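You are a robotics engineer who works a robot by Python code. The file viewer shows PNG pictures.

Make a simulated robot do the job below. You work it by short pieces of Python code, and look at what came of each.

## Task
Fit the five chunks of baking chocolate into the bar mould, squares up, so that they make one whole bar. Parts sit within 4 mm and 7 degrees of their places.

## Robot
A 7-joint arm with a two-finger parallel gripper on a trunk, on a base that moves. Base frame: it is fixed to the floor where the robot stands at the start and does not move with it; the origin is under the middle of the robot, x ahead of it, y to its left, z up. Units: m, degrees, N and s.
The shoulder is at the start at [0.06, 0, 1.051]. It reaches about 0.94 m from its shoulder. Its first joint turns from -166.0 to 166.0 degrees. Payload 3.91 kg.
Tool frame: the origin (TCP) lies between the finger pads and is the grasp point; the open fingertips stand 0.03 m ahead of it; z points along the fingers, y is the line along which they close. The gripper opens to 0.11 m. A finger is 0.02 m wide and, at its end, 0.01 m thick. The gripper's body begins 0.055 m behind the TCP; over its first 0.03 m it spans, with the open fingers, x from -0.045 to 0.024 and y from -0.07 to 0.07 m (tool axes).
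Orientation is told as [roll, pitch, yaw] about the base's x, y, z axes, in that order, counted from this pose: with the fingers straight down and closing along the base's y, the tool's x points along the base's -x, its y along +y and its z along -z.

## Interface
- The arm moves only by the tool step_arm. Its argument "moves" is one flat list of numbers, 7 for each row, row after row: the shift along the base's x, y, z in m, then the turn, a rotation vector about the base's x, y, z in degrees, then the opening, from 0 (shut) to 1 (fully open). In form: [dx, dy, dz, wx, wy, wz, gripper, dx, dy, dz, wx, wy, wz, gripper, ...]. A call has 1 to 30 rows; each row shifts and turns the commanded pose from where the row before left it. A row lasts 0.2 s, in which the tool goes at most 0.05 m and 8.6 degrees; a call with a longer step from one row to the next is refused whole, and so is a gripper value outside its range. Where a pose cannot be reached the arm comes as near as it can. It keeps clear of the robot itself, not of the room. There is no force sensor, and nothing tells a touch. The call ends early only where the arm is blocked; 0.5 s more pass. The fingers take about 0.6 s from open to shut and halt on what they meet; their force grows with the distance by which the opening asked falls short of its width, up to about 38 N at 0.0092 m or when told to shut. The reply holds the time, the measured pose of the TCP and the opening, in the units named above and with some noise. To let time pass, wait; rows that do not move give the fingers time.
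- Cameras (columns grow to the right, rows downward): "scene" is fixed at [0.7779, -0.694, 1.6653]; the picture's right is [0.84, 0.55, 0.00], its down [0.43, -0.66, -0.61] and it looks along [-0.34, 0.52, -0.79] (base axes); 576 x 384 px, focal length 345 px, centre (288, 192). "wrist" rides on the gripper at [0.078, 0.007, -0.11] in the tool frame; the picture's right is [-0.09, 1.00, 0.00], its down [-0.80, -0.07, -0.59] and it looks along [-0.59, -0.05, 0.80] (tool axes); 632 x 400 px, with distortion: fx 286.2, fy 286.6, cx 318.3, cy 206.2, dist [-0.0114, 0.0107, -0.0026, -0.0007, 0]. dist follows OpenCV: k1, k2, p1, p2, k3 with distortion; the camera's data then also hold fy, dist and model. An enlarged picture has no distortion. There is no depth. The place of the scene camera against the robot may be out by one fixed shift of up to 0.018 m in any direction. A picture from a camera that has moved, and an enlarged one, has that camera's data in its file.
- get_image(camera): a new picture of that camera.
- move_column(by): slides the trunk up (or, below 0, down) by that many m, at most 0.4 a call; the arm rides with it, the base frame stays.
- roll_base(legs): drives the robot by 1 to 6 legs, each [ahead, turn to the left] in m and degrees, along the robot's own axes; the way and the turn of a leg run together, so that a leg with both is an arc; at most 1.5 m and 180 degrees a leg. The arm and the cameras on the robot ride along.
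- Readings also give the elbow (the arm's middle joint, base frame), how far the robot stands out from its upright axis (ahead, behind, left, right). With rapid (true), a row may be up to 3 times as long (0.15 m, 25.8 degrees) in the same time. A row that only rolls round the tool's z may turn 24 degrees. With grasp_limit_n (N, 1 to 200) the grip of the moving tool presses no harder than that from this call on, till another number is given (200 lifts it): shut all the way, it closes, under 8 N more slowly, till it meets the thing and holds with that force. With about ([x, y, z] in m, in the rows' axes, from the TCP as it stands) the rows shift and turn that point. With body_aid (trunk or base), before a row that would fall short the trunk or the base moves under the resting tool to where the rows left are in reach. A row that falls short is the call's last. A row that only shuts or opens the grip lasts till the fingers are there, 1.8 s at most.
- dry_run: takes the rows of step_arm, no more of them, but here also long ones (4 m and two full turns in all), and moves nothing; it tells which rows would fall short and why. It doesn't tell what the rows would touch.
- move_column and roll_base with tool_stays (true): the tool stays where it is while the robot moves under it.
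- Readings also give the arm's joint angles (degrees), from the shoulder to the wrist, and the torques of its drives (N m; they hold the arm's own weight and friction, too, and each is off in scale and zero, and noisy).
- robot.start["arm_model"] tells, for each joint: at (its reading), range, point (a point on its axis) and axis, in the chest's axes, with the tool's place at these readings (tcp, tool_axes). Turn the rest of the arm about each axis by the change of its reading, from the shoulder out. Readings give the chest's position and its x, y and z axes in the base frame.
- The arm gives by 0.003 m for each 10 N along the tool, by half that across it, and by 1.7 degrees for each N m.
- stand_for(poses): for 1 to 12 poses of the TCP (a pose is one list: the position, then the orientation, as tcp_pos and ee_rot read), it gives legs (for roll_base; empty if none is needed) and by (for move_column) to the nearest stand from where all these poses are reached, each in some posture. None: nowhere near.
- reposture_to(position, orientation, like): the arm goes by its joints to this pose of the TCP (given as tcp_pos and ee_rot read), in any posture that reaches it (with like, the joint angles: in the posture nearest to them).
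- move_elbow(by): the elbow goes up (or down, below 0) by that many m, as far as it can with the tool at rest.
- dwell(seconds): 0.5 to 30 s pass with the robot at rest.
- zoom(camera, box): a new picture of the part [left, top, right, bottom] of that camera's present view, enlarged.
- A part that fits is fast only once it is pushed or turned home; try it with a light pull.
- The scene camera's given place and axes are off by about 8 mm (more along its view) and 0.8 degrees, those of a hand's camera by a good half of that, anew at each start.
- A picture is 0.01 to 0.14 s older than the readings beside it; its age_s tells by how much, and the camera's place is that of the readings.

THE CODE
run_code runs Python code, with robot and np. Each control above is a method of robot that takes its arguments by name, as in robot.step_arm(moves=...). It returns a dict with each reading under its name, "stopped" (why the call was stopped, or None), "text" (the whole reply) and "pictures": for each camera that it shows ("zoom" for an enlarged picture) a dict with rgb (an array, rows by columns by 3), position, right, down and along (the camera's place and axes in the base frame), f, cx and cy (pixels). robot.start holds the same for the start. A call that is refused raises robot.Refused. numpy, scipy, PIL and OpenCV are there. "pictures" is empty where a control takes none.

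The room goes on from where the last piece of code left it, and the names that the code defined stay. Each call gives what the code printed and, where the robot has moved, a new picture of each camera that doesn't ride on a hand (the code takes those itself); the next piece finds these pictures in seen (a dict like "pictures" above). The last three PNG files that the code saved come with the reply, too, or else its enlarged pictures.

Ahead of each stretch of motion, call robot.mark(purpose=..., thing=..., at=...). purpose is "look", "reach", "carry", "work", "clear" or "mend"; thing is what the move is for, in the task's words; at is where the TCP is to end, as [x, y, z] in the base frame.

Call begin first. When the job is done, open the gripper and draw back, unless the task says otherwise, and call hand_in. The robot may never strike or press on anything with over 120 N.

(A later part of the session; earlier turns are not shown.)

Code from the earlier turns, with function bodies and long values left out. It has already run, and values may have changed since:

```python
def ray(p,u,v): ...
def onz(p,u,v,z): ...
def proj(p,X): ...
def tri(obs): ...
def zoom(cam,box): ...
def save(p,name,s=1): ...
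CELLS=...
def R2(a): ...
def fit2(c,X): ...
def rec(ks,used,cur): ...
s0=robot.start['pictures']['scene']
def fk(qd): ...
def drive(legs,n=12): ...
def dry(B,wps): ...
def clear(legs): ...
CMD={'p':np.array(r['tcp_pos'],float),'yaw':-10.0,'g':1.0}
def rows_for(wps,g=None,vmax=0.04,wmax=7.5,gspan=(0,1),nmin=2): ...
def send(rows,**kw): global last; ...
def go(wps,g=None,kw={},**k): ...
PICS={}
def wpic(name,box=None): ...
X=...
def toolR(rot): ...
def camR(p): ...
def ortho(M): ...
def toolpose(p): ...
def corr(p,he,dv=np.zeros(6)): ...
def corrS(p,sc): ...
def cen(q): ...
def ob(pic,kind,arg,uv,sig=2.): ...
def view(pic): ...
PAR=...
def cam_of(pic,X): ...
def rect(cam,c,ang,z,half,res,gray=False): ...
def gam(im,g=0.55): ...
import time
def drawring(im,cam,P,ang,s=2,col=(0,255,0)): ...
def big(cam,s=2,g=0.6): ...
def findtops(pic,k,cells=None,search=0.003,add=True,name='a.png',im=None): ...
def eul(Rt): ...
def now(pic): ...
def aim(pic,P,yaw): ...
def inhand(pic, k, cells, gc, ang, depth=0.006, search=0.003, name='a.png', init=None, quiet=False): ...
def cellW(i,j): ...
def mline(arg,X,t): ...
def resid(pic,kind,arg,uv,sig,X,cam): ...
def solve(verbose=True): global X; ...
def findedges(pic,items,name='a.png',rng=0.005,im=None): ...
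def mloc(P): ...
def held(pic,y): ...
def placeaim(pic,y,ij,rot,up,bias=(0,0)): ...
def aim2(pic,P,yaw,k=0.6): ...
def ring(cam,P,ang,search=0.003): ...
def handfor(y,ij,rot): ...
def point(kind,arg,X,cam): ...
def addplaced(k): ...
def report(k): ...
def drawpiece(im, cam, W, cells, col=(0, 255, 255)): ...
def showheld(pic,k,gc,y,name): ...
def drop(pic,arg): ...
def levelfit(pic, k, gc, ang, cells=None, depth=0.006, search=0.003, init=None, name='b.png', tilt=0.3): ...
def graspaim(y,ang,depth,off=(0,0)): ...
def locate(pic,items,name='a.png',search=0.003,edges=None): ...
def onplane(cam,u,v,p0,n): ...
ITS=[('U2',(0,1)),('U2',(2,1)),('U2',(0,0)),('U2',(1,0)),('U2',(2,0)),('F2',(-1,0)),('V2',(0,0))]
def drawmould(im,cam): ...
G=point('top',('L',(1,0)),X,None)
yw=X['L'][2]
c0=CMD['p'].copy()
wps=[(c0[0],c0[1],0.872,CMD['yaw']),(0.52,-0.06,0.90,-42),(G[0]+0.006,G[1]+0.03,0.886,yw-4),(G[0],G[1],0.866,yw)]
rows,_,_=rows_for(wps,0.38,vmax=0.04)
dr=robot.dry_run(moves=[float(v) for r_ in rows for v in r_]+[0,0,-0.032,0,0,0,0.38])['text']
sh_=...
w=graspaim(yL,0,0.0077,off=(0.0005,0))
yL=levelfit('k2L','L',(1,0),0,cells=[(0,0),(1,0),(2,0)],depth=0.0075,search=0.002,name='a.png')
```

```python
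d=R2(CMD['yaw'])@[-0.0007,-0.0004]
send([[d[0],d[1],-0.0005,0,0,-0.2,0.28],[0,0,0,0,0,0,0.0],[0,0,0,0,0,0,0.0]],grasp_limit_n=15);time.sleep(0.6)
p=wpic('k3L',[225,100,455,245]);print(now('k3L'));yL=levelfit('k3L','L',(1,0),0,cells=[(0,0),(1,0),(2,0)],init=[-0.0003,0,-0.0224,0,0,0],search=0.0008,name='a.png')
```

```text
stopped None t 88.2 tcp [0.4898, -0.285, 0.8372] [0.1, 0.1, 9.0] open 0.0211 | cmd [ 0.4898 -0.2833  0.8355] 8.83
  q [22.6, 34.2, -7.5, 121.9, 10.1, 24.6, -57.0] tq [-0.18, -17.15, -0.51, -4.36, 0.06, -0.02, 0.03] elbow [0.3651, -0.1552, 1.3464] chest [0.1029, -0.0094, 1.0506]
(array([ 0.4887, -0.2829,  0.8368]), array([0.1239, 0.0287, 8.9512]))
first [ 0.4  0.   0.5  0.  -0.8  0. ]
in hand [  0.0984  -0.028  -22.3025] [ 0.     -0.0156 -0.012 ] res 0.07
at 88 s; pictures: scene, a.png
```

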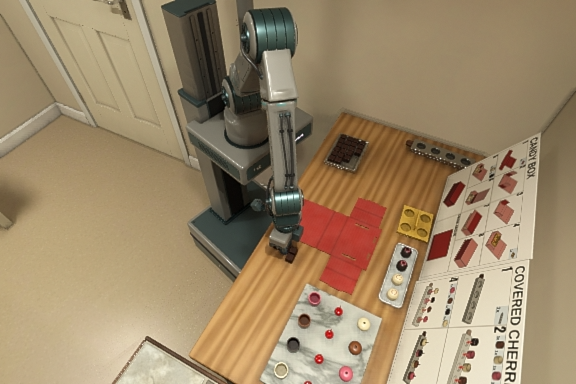

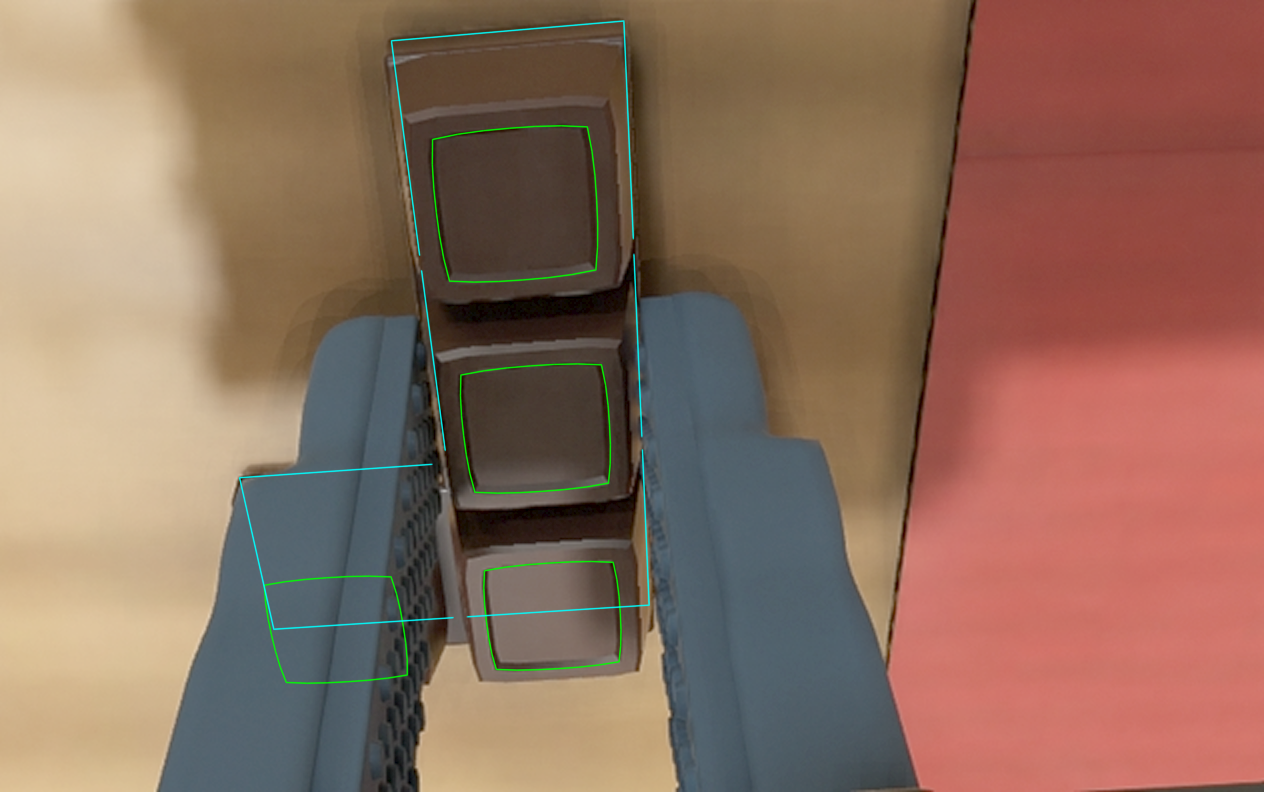

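```python
yL[3:5]=0
tg,yw=handfor(yL,(3,1),-90);tg=tg+R2(X['mo'][2])@[-0.0004,-0.0002];print(tg,yw)
robot.mark(purpose='carry',thing='L-shaped chunk of chocolate',at=[float(tg[0]),float(tg[1]),0.854])
c0=CMD['p'].copy()
go([(c0[0],c0[1]+0.001,0.856,CMD['yaw']),(0.51,-0.21,0.88,-4),(0.53,-0.03,0.89,-48),(tg[0]+0.003,tg[1]-0.012,0.882,yw+2),(tg[0],tg[1],0.866,yw)],vmax=0.03,wmax=7)
time.sleep(1.0)
p=wpic('l1');save(big(p),'b.png');print(now('l1'))
p=wpic('l1L',[225,100,455,245]);showheld('l1L','L',(1,0),yL,'a.png')
```

```text
[0.5006 0.1274] -82.33630740424248
stopped None t 92.3 tcp [0.5012, 0.128, 0.8667] [0.1, -0.1, -82.1] open 0.0211 | cmd [0.5006 0.1274 0.866 ] -82.34
  q [-60.3, 28.5, -30.7, 131.8, 32.5, 26.8, 75.2] tq [0.49, -13.84, -1.63, -4.32, 0.15, -0.12, 0.03] elbow [0.3126, 0.1297, 1.371] chest [0.1028, -0.0095, 1.0503]
(array([0.4997, 0.1279, 0.866 ]), array([ -0.1203,  -0.1462, -82.1568]))
at 92 s; pictures: scene, b.png, a.png
```

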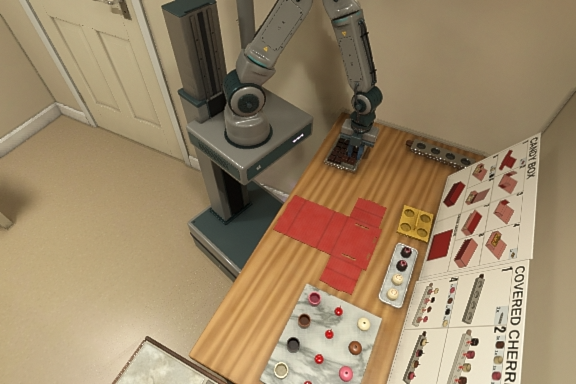

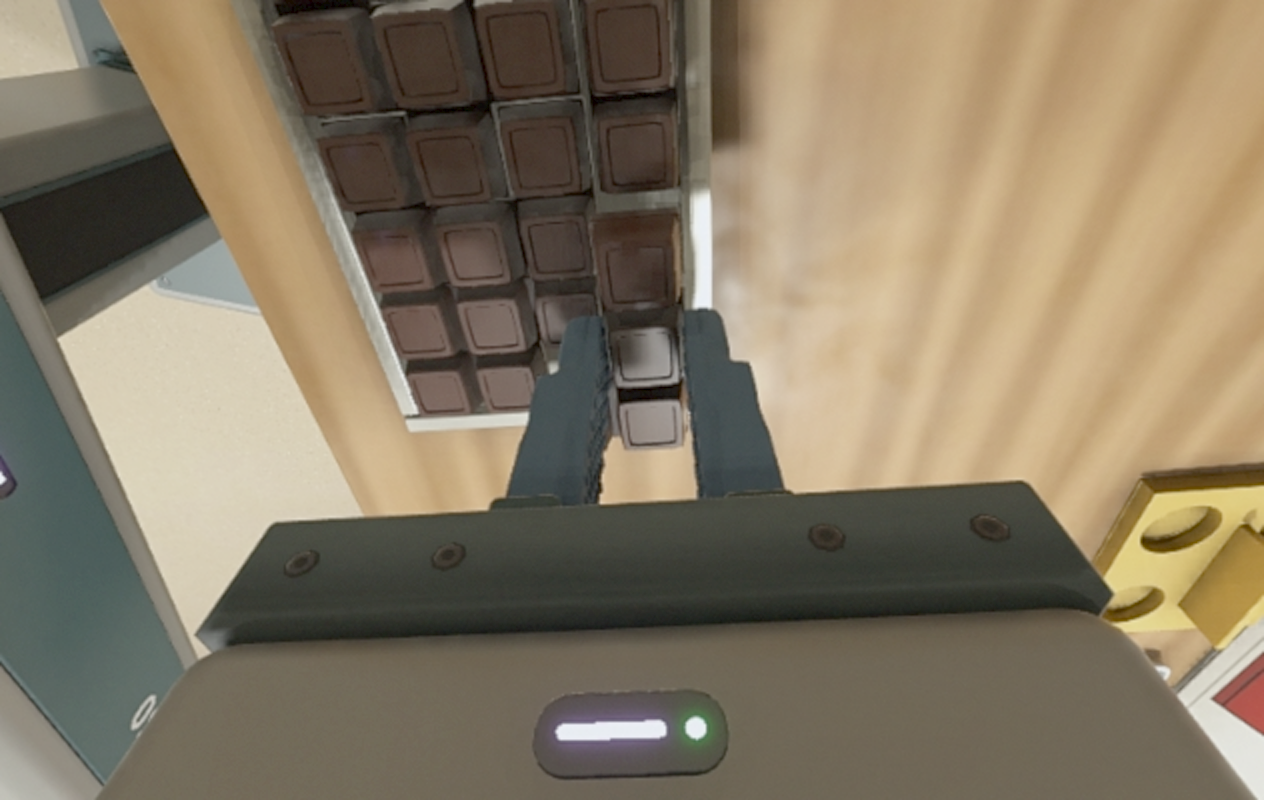

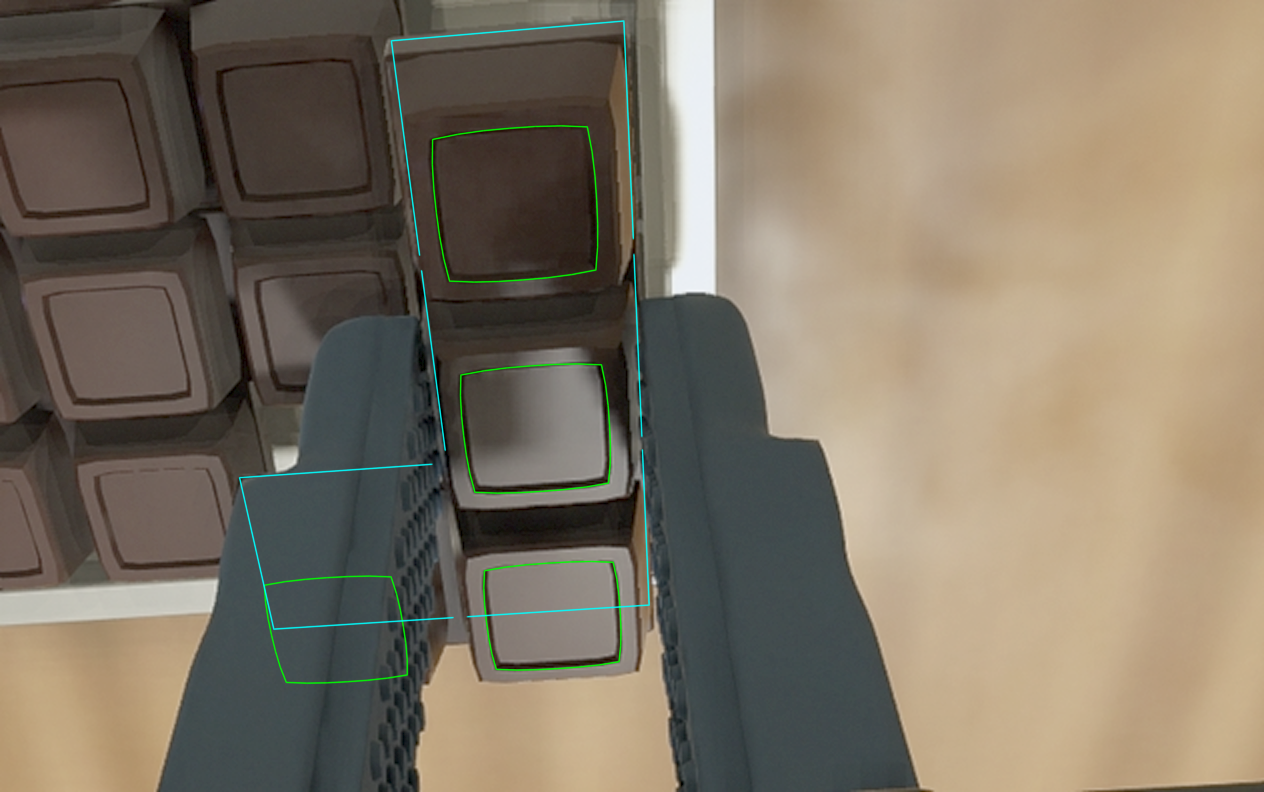

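```python
ITS=[('U2',(2,1)),('U2',(1,0)),('U2',(2,0)),('F2',(-1,0)),('V2',(0,0)),('P2',(0,1)),('P2',(0,0)),('U2',(0,0))]
p=wpic('l1T',[140,40,380,220]);locate('l1T',ITS,name='a.png')
w=placeaim('l1L',yL,(3,1),-90,0.0092,bias=(-0.0004,-0.0002))
go([w],vmax=0.005);time.sleep(1.0)
p=wpic('l2T',[125,45,385,235]);locate('l2T',ITS,name='b.png')
p=wpic('l2L',[225,100,455,245]);showheld('l2L','L',(1,0),yL,'c.png');w=placeaim('l2L',yL,(3,1),-90,0.0,bias=(-0.0004,-0.0002))
```

```text
first [-0.2  1.2  0.2  1.2 -0.1  1.5  0.   0.9 -0.5  0.9  0.1  1.6  0.3  1.6  0.4  1.2]
vl1 [ 0.6165 -0.4742  2.0024] [-0.0182  0.0017 -0.0345] res 0.67
to go (mould axes, mm) [  0.3643   0.0334 -13.53  ] turn -0.15 tilt [-0.1245 -0.164 ]
stopped None t 93.7 tcp [0.5012, 0.1272, 0.8535] [0.1, -0.1, -82.6] open 0.0211 | cmd [0.501  0.1275 0.8525] -82.48
  q [-58.5, 30.3, -28.7, 131.8, 34.6, 25.1, 73.8] tq [-0.42, -14.05, -1.97, -4.21, -0.02, 0.06, 0.12] elbow [0.3217, 0.1314, 1.3629] chest [0.1028, -0.0093, 1.0503]
first [ 0.6 -0.6  0.8 -0.8  0.7 -0.5 -1.2 -0.7  0.6 -0.6  0.8 -0.5  0.9 -0.5  0.7 -0.8]
vl2 [-0.7042  0.6098  0.3132] [-0.0199 -0.0055 -0.0735] res 0.96
to go (mould axes, mm) [-0.2656 -0.2132 -9.3983] turn 0.3 tilt [-0.1275 -0.1344]
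at 94 s; pictures: scene, a.png, b.png, c.png
```

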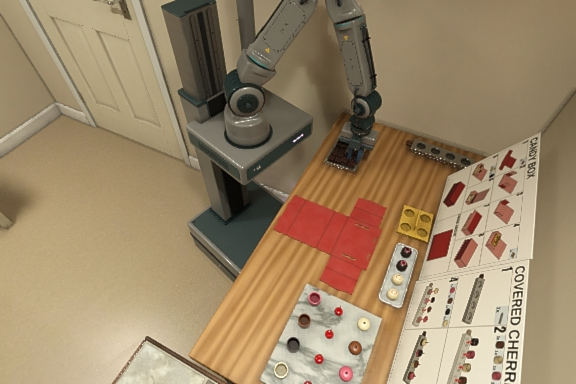

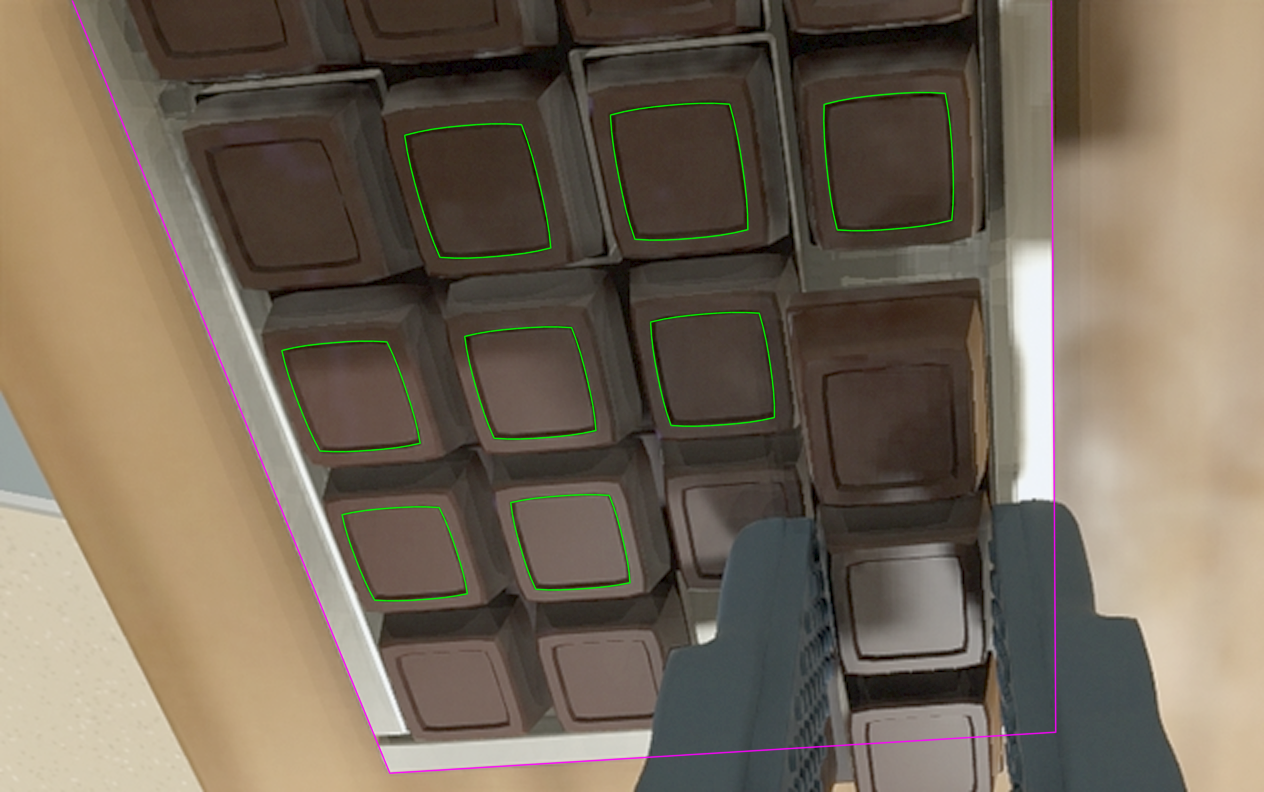

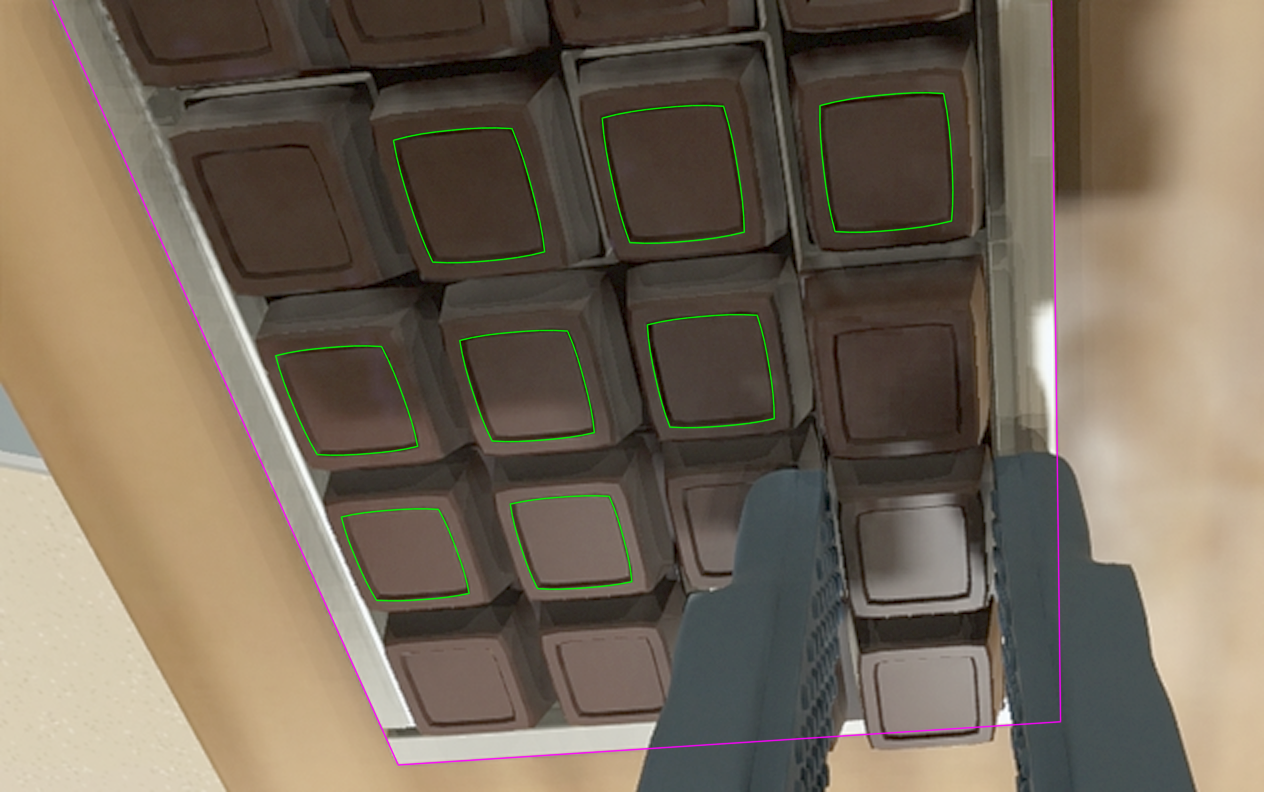

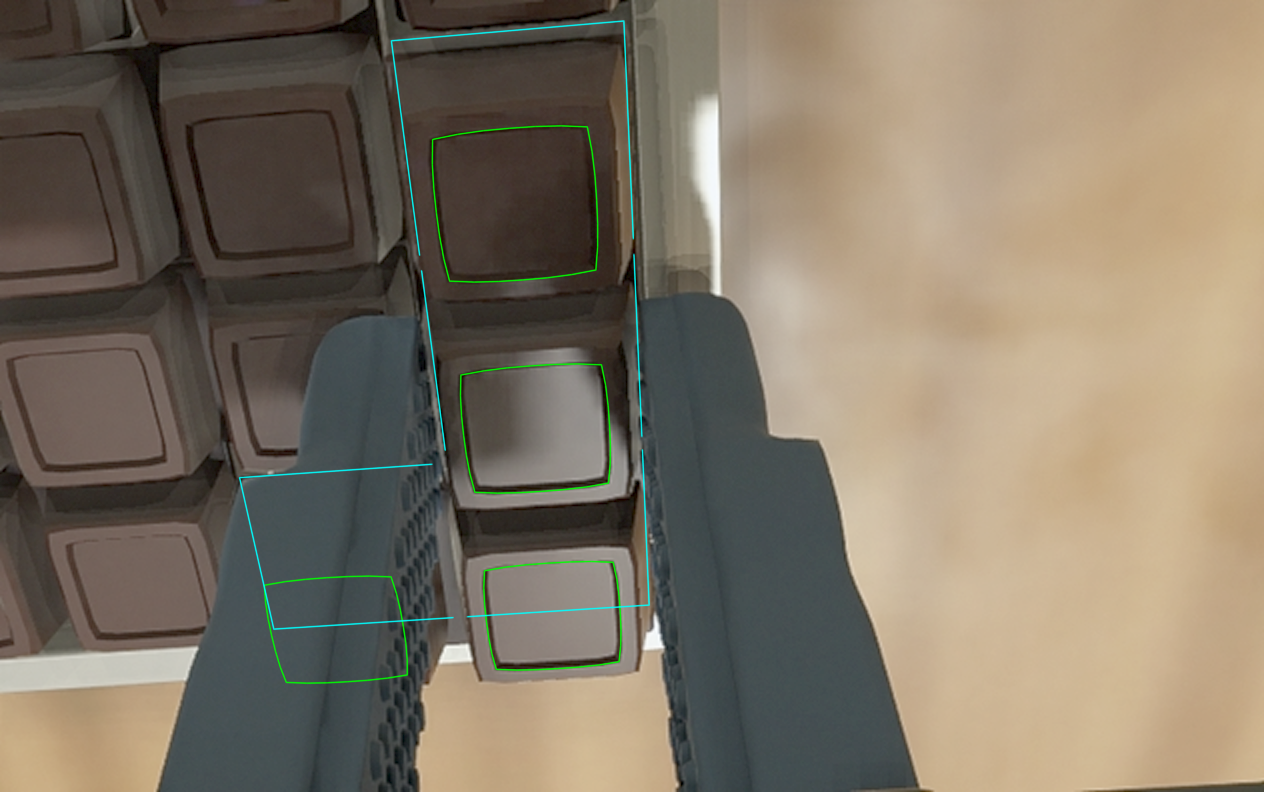

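```python
d=R2(X['mo'][2])@[-0.0002,-0.0001]
send([[d[0],d[1],-0.0010,0,0,0.2,0.0],[0,0,0,0,0,0,0.0]])
robot.mark(purpose='clear',thing='L-shaped chunk of chocolate',at=[0.501,0.127,0.88])
send([[0,0,0,0,0,0,0.30]]);time.sleep(0.8)
p=wpic('l3T',[125,45,385,235]);locate('l3T',ITS,name='a.png');addplaced('L')
p=wpic('l3L',[225,90,455,235]);_=findtops('l3L','L2',[(0,0),(1,0),(2,0)],search=0.0012,name='b.png')
sh_=zoom('scene',[316,125,376,175]);save(big(sh_),'c.png')
```

```text
stopped None t 94.1 tcp [0.5013, 0.1274, 0.8535] [-0.1, 0.1, -82.1] open 0.0211 | cmd [0.5008 0.1274 0.8515] -82.28
  q [-58.3, 30.3, -28.5, 131.7, 34.5, 25.2, 73.4] tq [-0.29, -13.73, -1.81, -3.85, -0.08, -0.03, 0.06] elbow [0.3239, 0.1335, 1.3608] chest [0.1028, -0.0093, 1.0504]
stopped None t 94.7 tcp [0.501, 0.1271, 0.8534] [-0.1, 0.1, -82.1] open 0.0331 | cmd [0.5008 0.1274 0.8515] -82.28
  q [-58.2, 30.3, -28.5, 131.7, 34.5, 25.2, 73.3] tq [-0.96, -12.93, -1.98, -3.83, -0.01, -0.01, 0.08] elbow [0.3218, 0.1357, 1.3634] chest [0.1028, -0.0093, 1.0503]
first [-0.2 -1.  -0.3 -1.3 -0.1 -1.2 -0.6 -0.9 -0.2 -1.  -1.  -1.4 -0.9 -1.5 -2.2 -1.2]
vl3 [-0.2234  0.3909 -1.6441] [ 0.0224 -0.0212  0.0026] res 2.1
l3L L2 (0, 0) [-0.1 -0.8] -18.9
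l3L L2 (1, 0) [-0.2 -0.7] -16.8
l3L L2 (2, 0) [-0.4 -0.8] -17.0
at 95 s; pictures: scene, a.png, b.png, c.png
```

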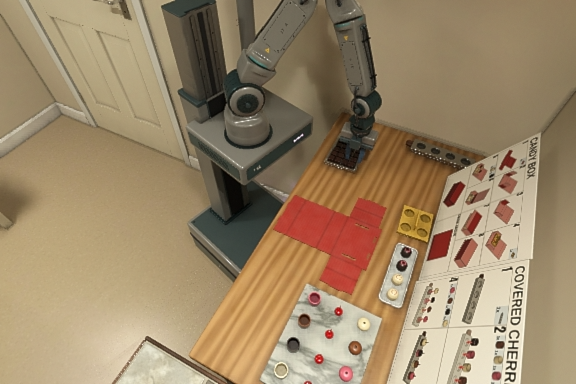

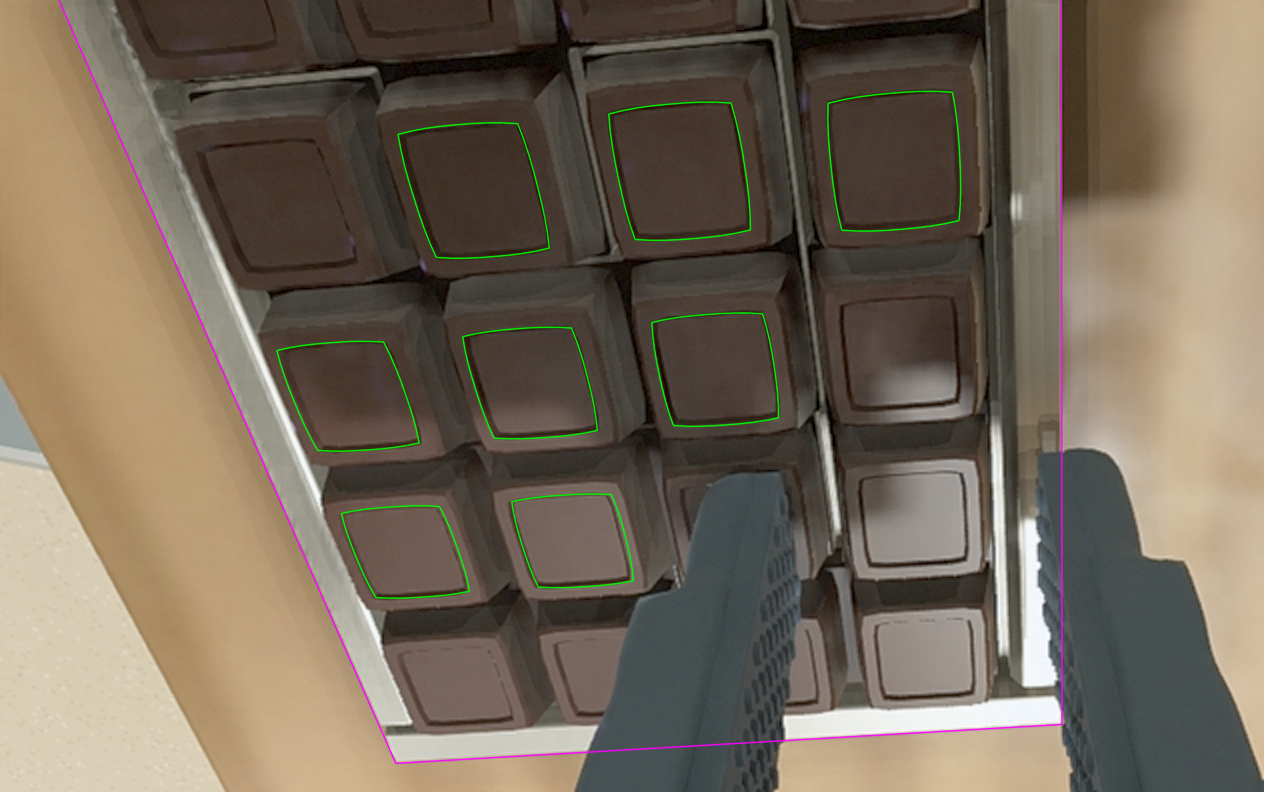

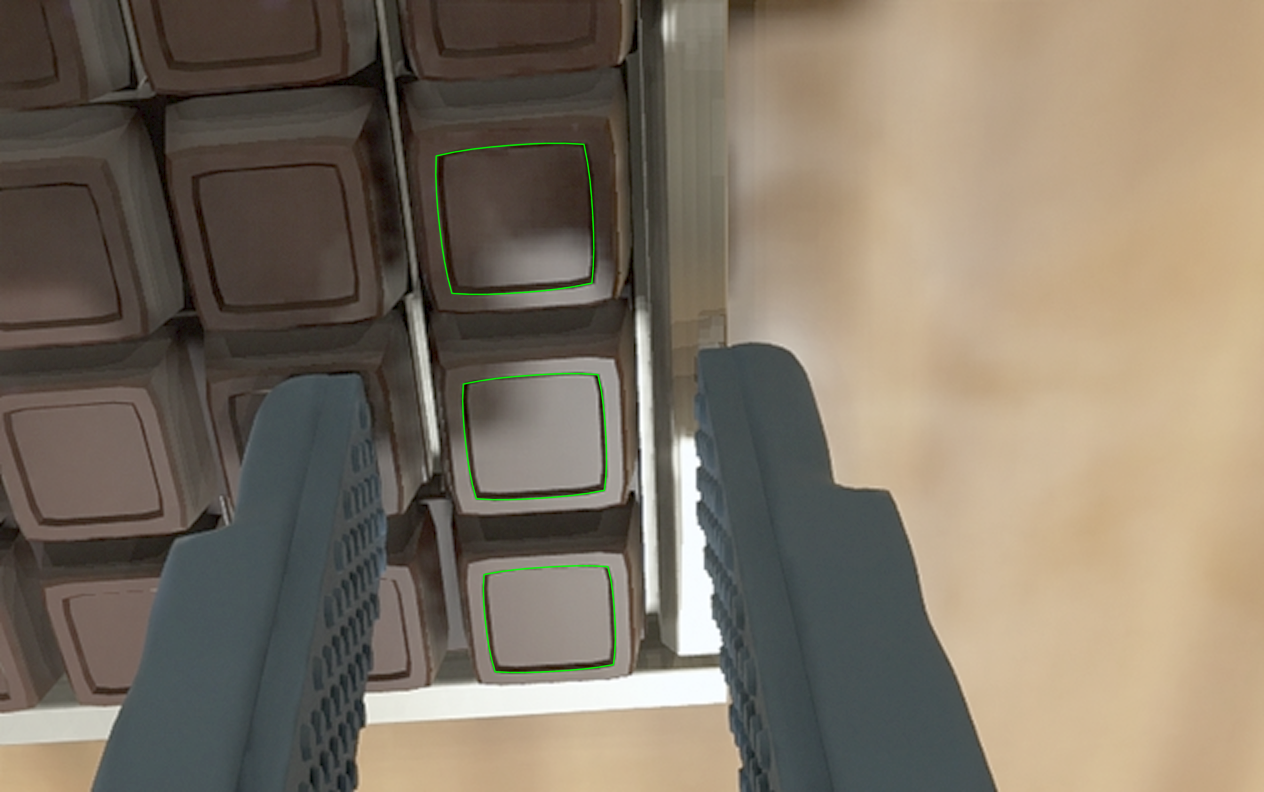

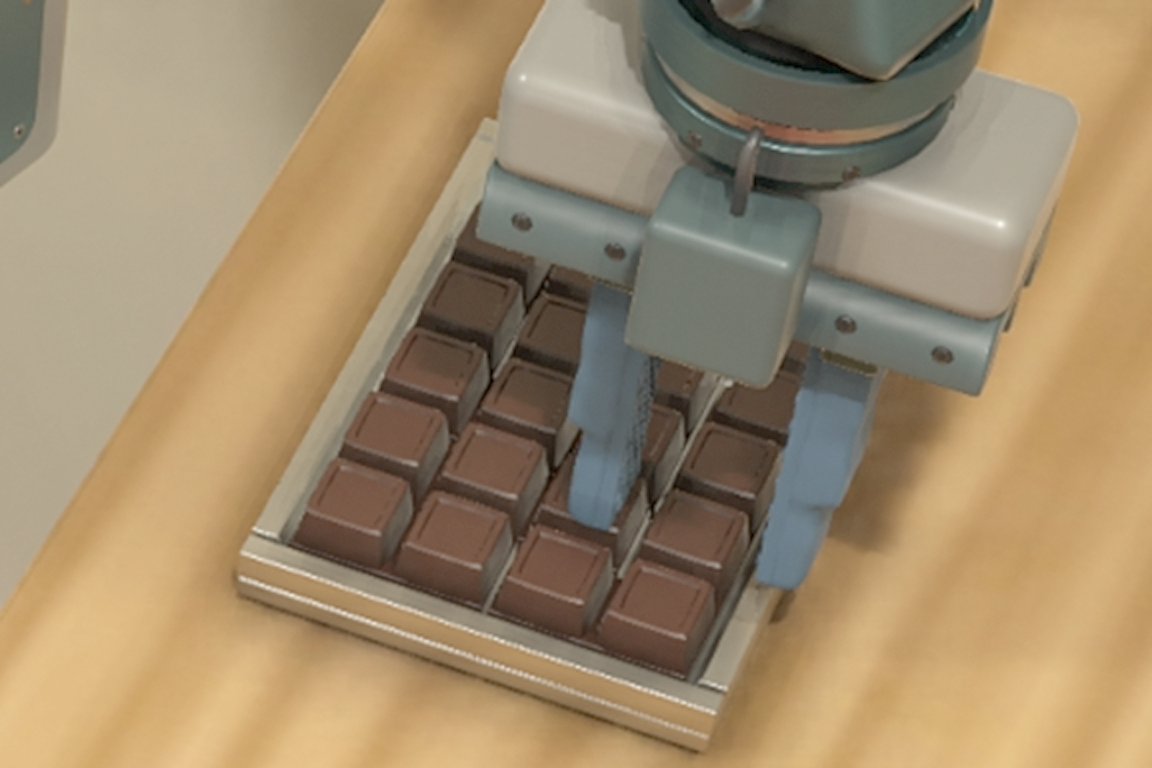

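```python
c0=CMD['p'].copy()
robot.mark(purpose='clear',thing='the finished bar of chocolate',at=[0.57,0.175,0.98])
go([(c0[0],c0[1],0.88,CMD['yaw']),(0.57,0.175,0.98,CMD['yaw'])],g=1.0,vmax=0.03,gspan=(0.2,0.9),kw={'grasp_limit_n':200});time.sleep(1.0)
p=wpic('m1');save(big(p),'a.png')
sF=zoom('scene',[316,125,376,175]);PICS['sF']=sF;save(big(sF),'b.png')
```

```text
stopped None t 96.7 tcp [0.5704, 0.1755, 0.9811] [0.0, 0.0, -82.3] open 0.11 | cmd [0.57  0.175 0.98 ] -82.28
  q [-67.6, 24.7, -39.6, 112.2, 20.4, 50.1, 89.4] tq [-0.3, -14.98, -2.56, -6.17, 0.06, -0.12, 0.05] elbow [0.2817, 0.1236, 1.3819] chest [0.103, -0.0091, 1.0503]
at 97 s; pictures: scene, a.png, b.png
```

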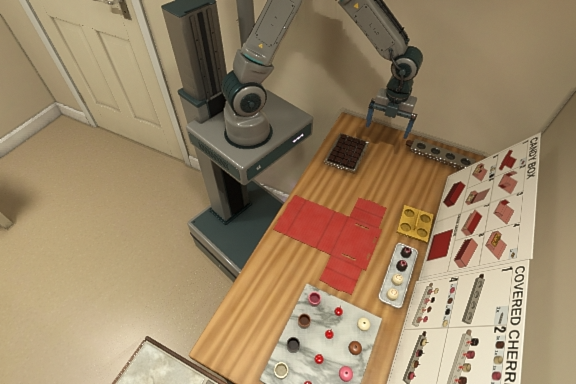

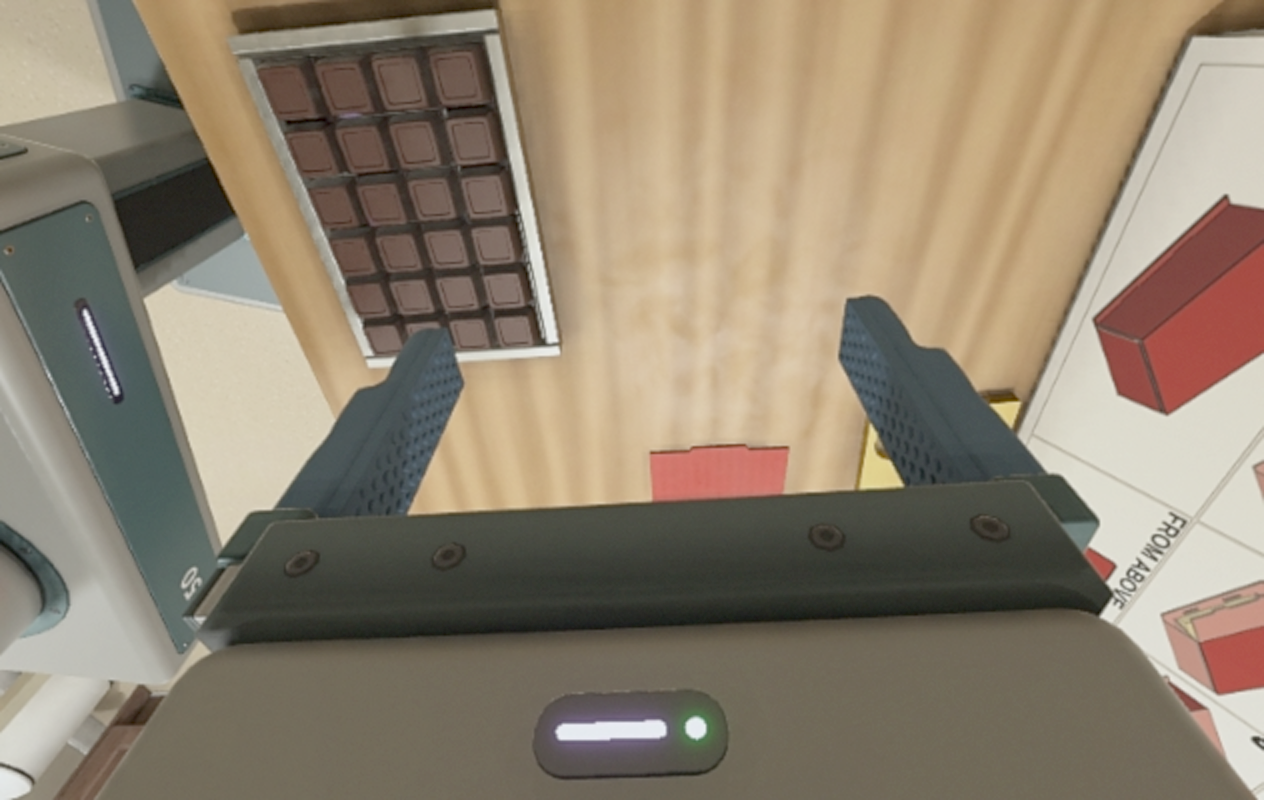

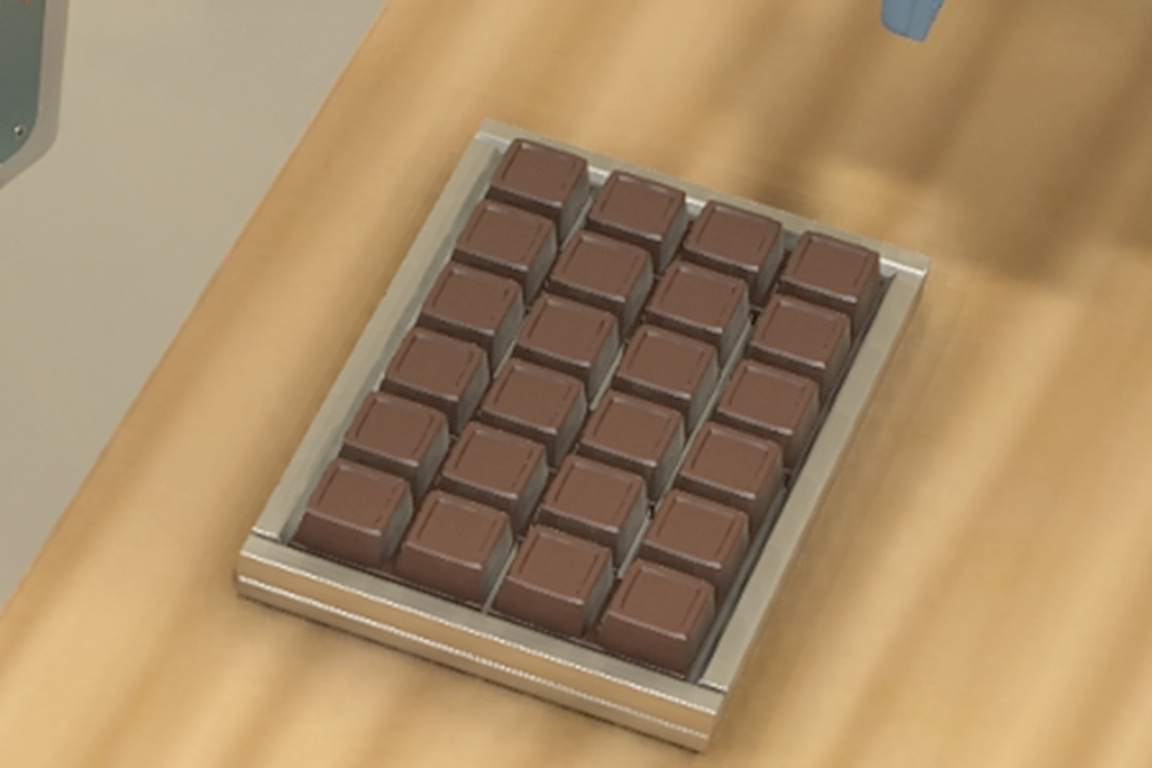

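```python
p=wpic('m1T',[105,0,295,190]);PAR['vm1']=(np.zeros(6),[.0009]*3+[.1]*3);X['vm1']=np.zeros(6)
_=findedges('m1T',[(0,-1,[-.8,-.4,0,.4,.8]),(1,-1,[.9,.6,.3])],name='a.png',rng=0.004)
ALL=[(k+'2',c) for k in 'VFUPL' for c in CELLS[k]]
solve(False);locate('m1T',[it for it in ALL if it not in(('P2',(1,1)),('P2',(1,0)))],name='a.png',search=0.0015)
solve(['fl']);[report(k) for k in 'VFUPL']
zt_=X['zt'][0]+X['fl'][0]+X['H'][0]
for n,f in (('m1T','a.png'),('sF','b.png')):
    c=cam_of(n,X);im=big(c);drawmould(im,c)
    for i in range(4):
        for j in range(6): drawring(im,c,np.r_[cellW(i,j),zt_],X['mo'][2])
    save(im,f)
sN=robot.get_image(camera='scene')['pictures']['scene']
save(np.hstack([s0['rgb'][90:,170:],sN['rgb'][90:,170:]]),'c.png',1.8)
```

```text
0 -1 [np.float64(-0.9), np.float64(-0.8), np.float64(-0.7), np.float64(-0.6), np.float64(-0.5)]
1 -1 [np.float64(-2.3), np.float64(-2.3), np.float64(-2.4)]
rms 0.37935454663356144
first [1.  1.  0.8 0.5 0.7 0.9 0.6 0.4 0.6 0.8 0.9 0.2 0.8 0.8 0.7 0.1 0.8 0.8 0.8 0.9 0.8 0.7 1.  1.5 0.9 0.8 0.9 0.9 0.8 0.9 0.3 1.5 0.3 1.5 0.4 1.5 1.  0.8 1.
 1.5 0.9 0.9 0.8 1. ]
vm1 [-0.2038 -1.1807  1.152 ] [-0.0266 -0.0175  0.0491] res 1.96
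fl [0.0079] +- [0.0004]
rms 0.39867260442611985
V turn -0.17 [((3, 3), (0.7, -1.1)), ((3, 4), (0.8, -1.1)), ((3, 5), (0.8, -1.1)), ((2, 5), (0.8, -1.0)), ((1, 5), (0.8, -1.0))]
F turn -0.03 [((0, 4), (-0.3, -0.3)), ((0, 5), (-0.3, -0.3)), ((1, 4), (-0.3, -0.3)), ((1, 3), (-0.3, -0.3)), ((2, 4), (-0.3, -0.4))]
U turn -0.19 [((0, 3), (0.0, 0.0)), ((0, 2), (-0.0, 0.0)), ((1, 2), (-0.0, -0.1)), ((2, 2), (-0.0, -0.1)), ((2, 3), (0.0, -0.1))]
P turn -0.1 [((2, 1), (-0.4, 0.6)), ((1, 1), (-0.4, 0.6)), ((0, 1), (-0.4, 0.6)), ((0, 0), (-0.5, 0.6)), ((1, 0), (-0.5, 0.6))]
L turn -0.01 [((3, 2), (-0.5, 0.1)), ((3, 1), (-0.5, 0.1)), ((3, 0), (-0.5, 0.1)), ((2, 0), (-0.5, 0.1))]
at 97 s; pictures: a.png, b.png, c.png
```

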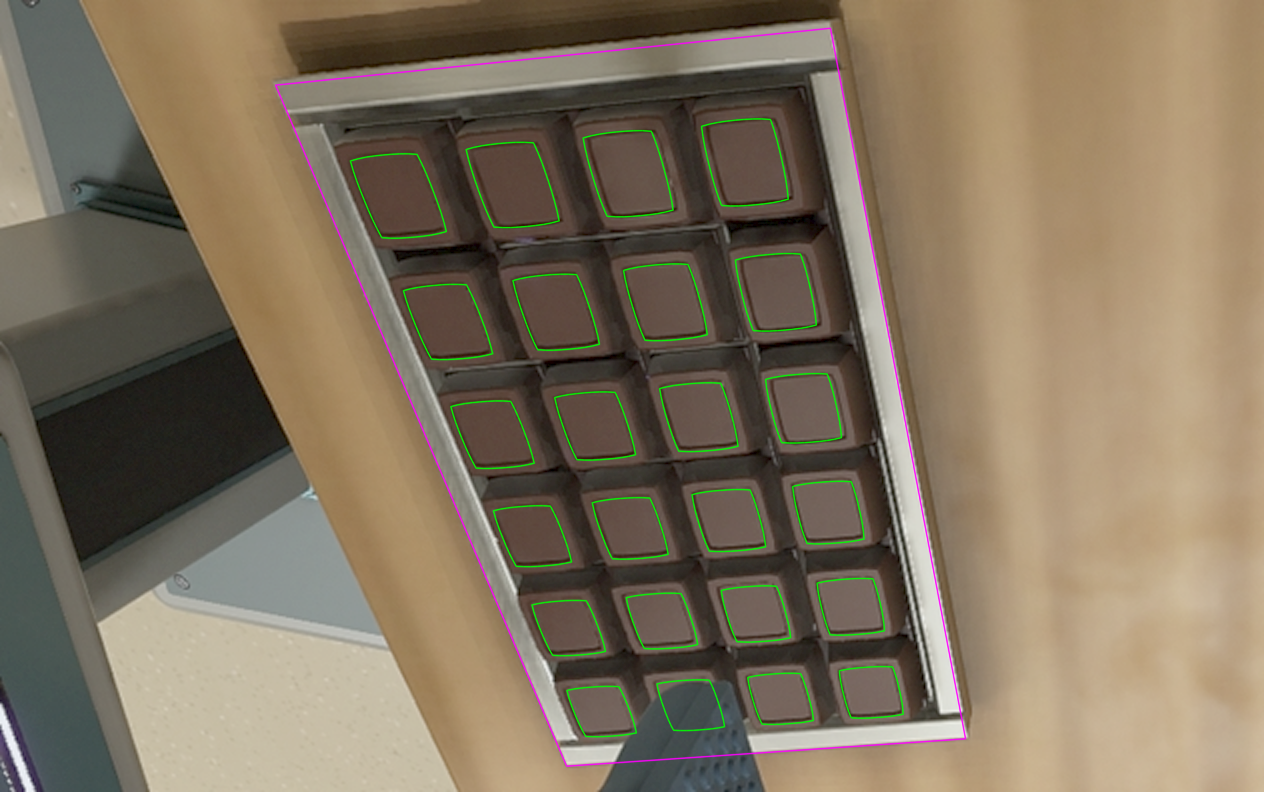

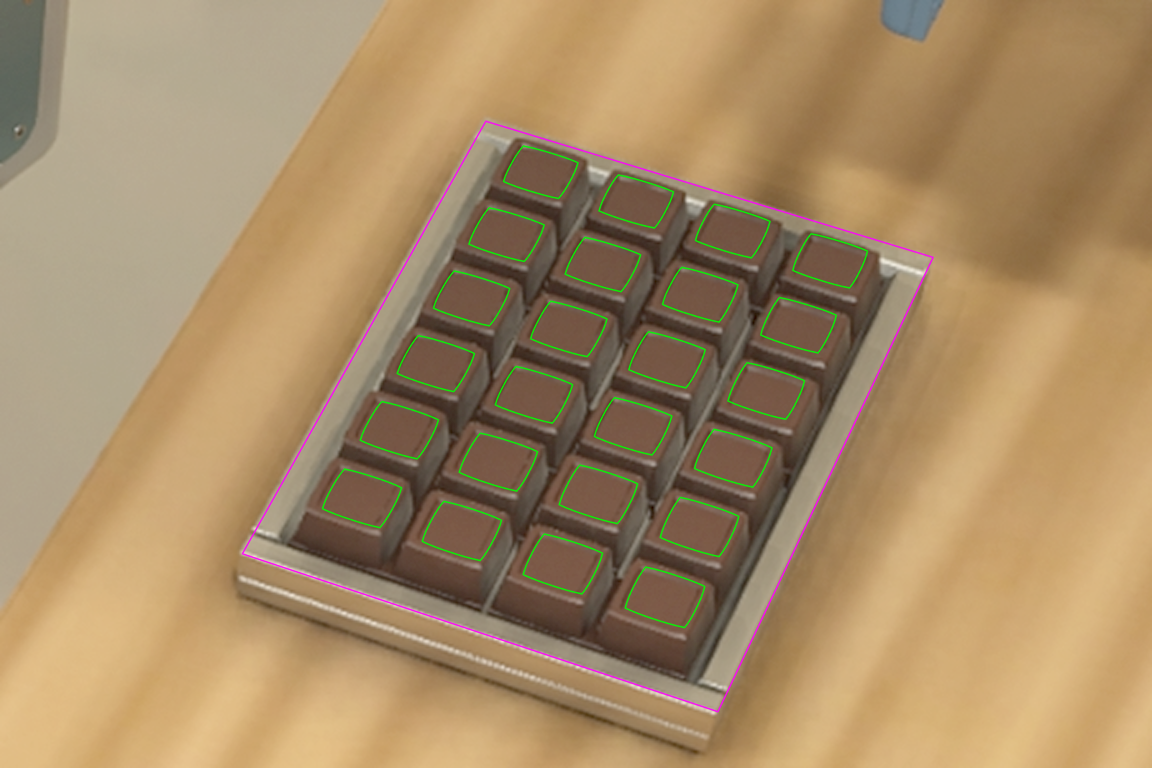

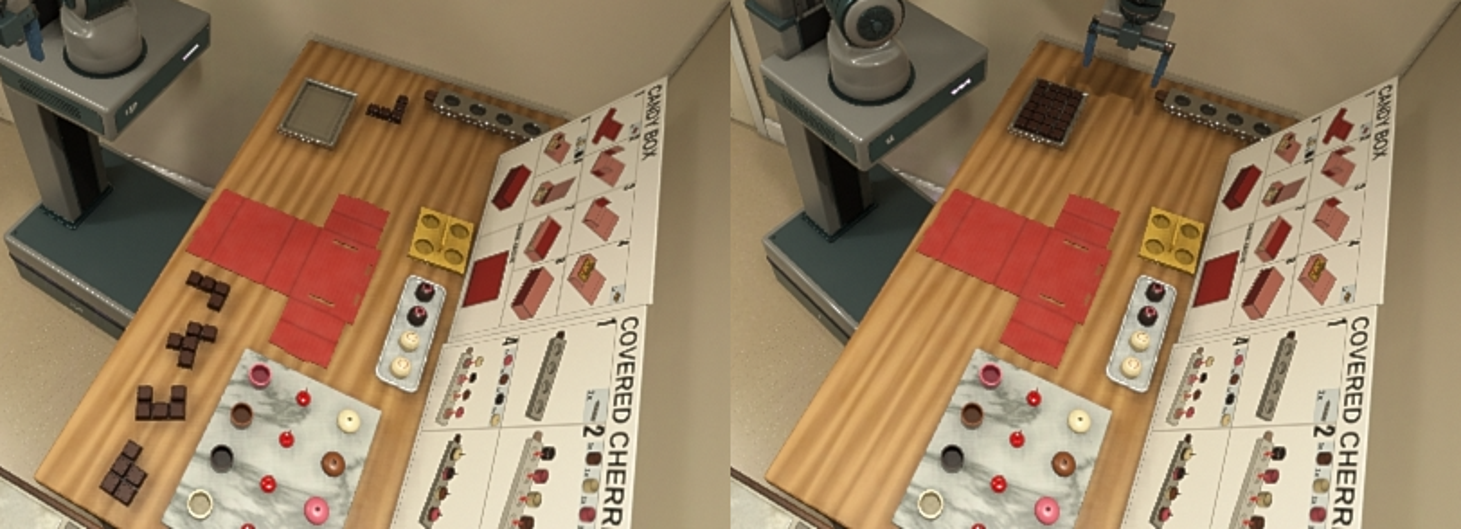

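Request:
hand_in()

```text
Handed in.
```

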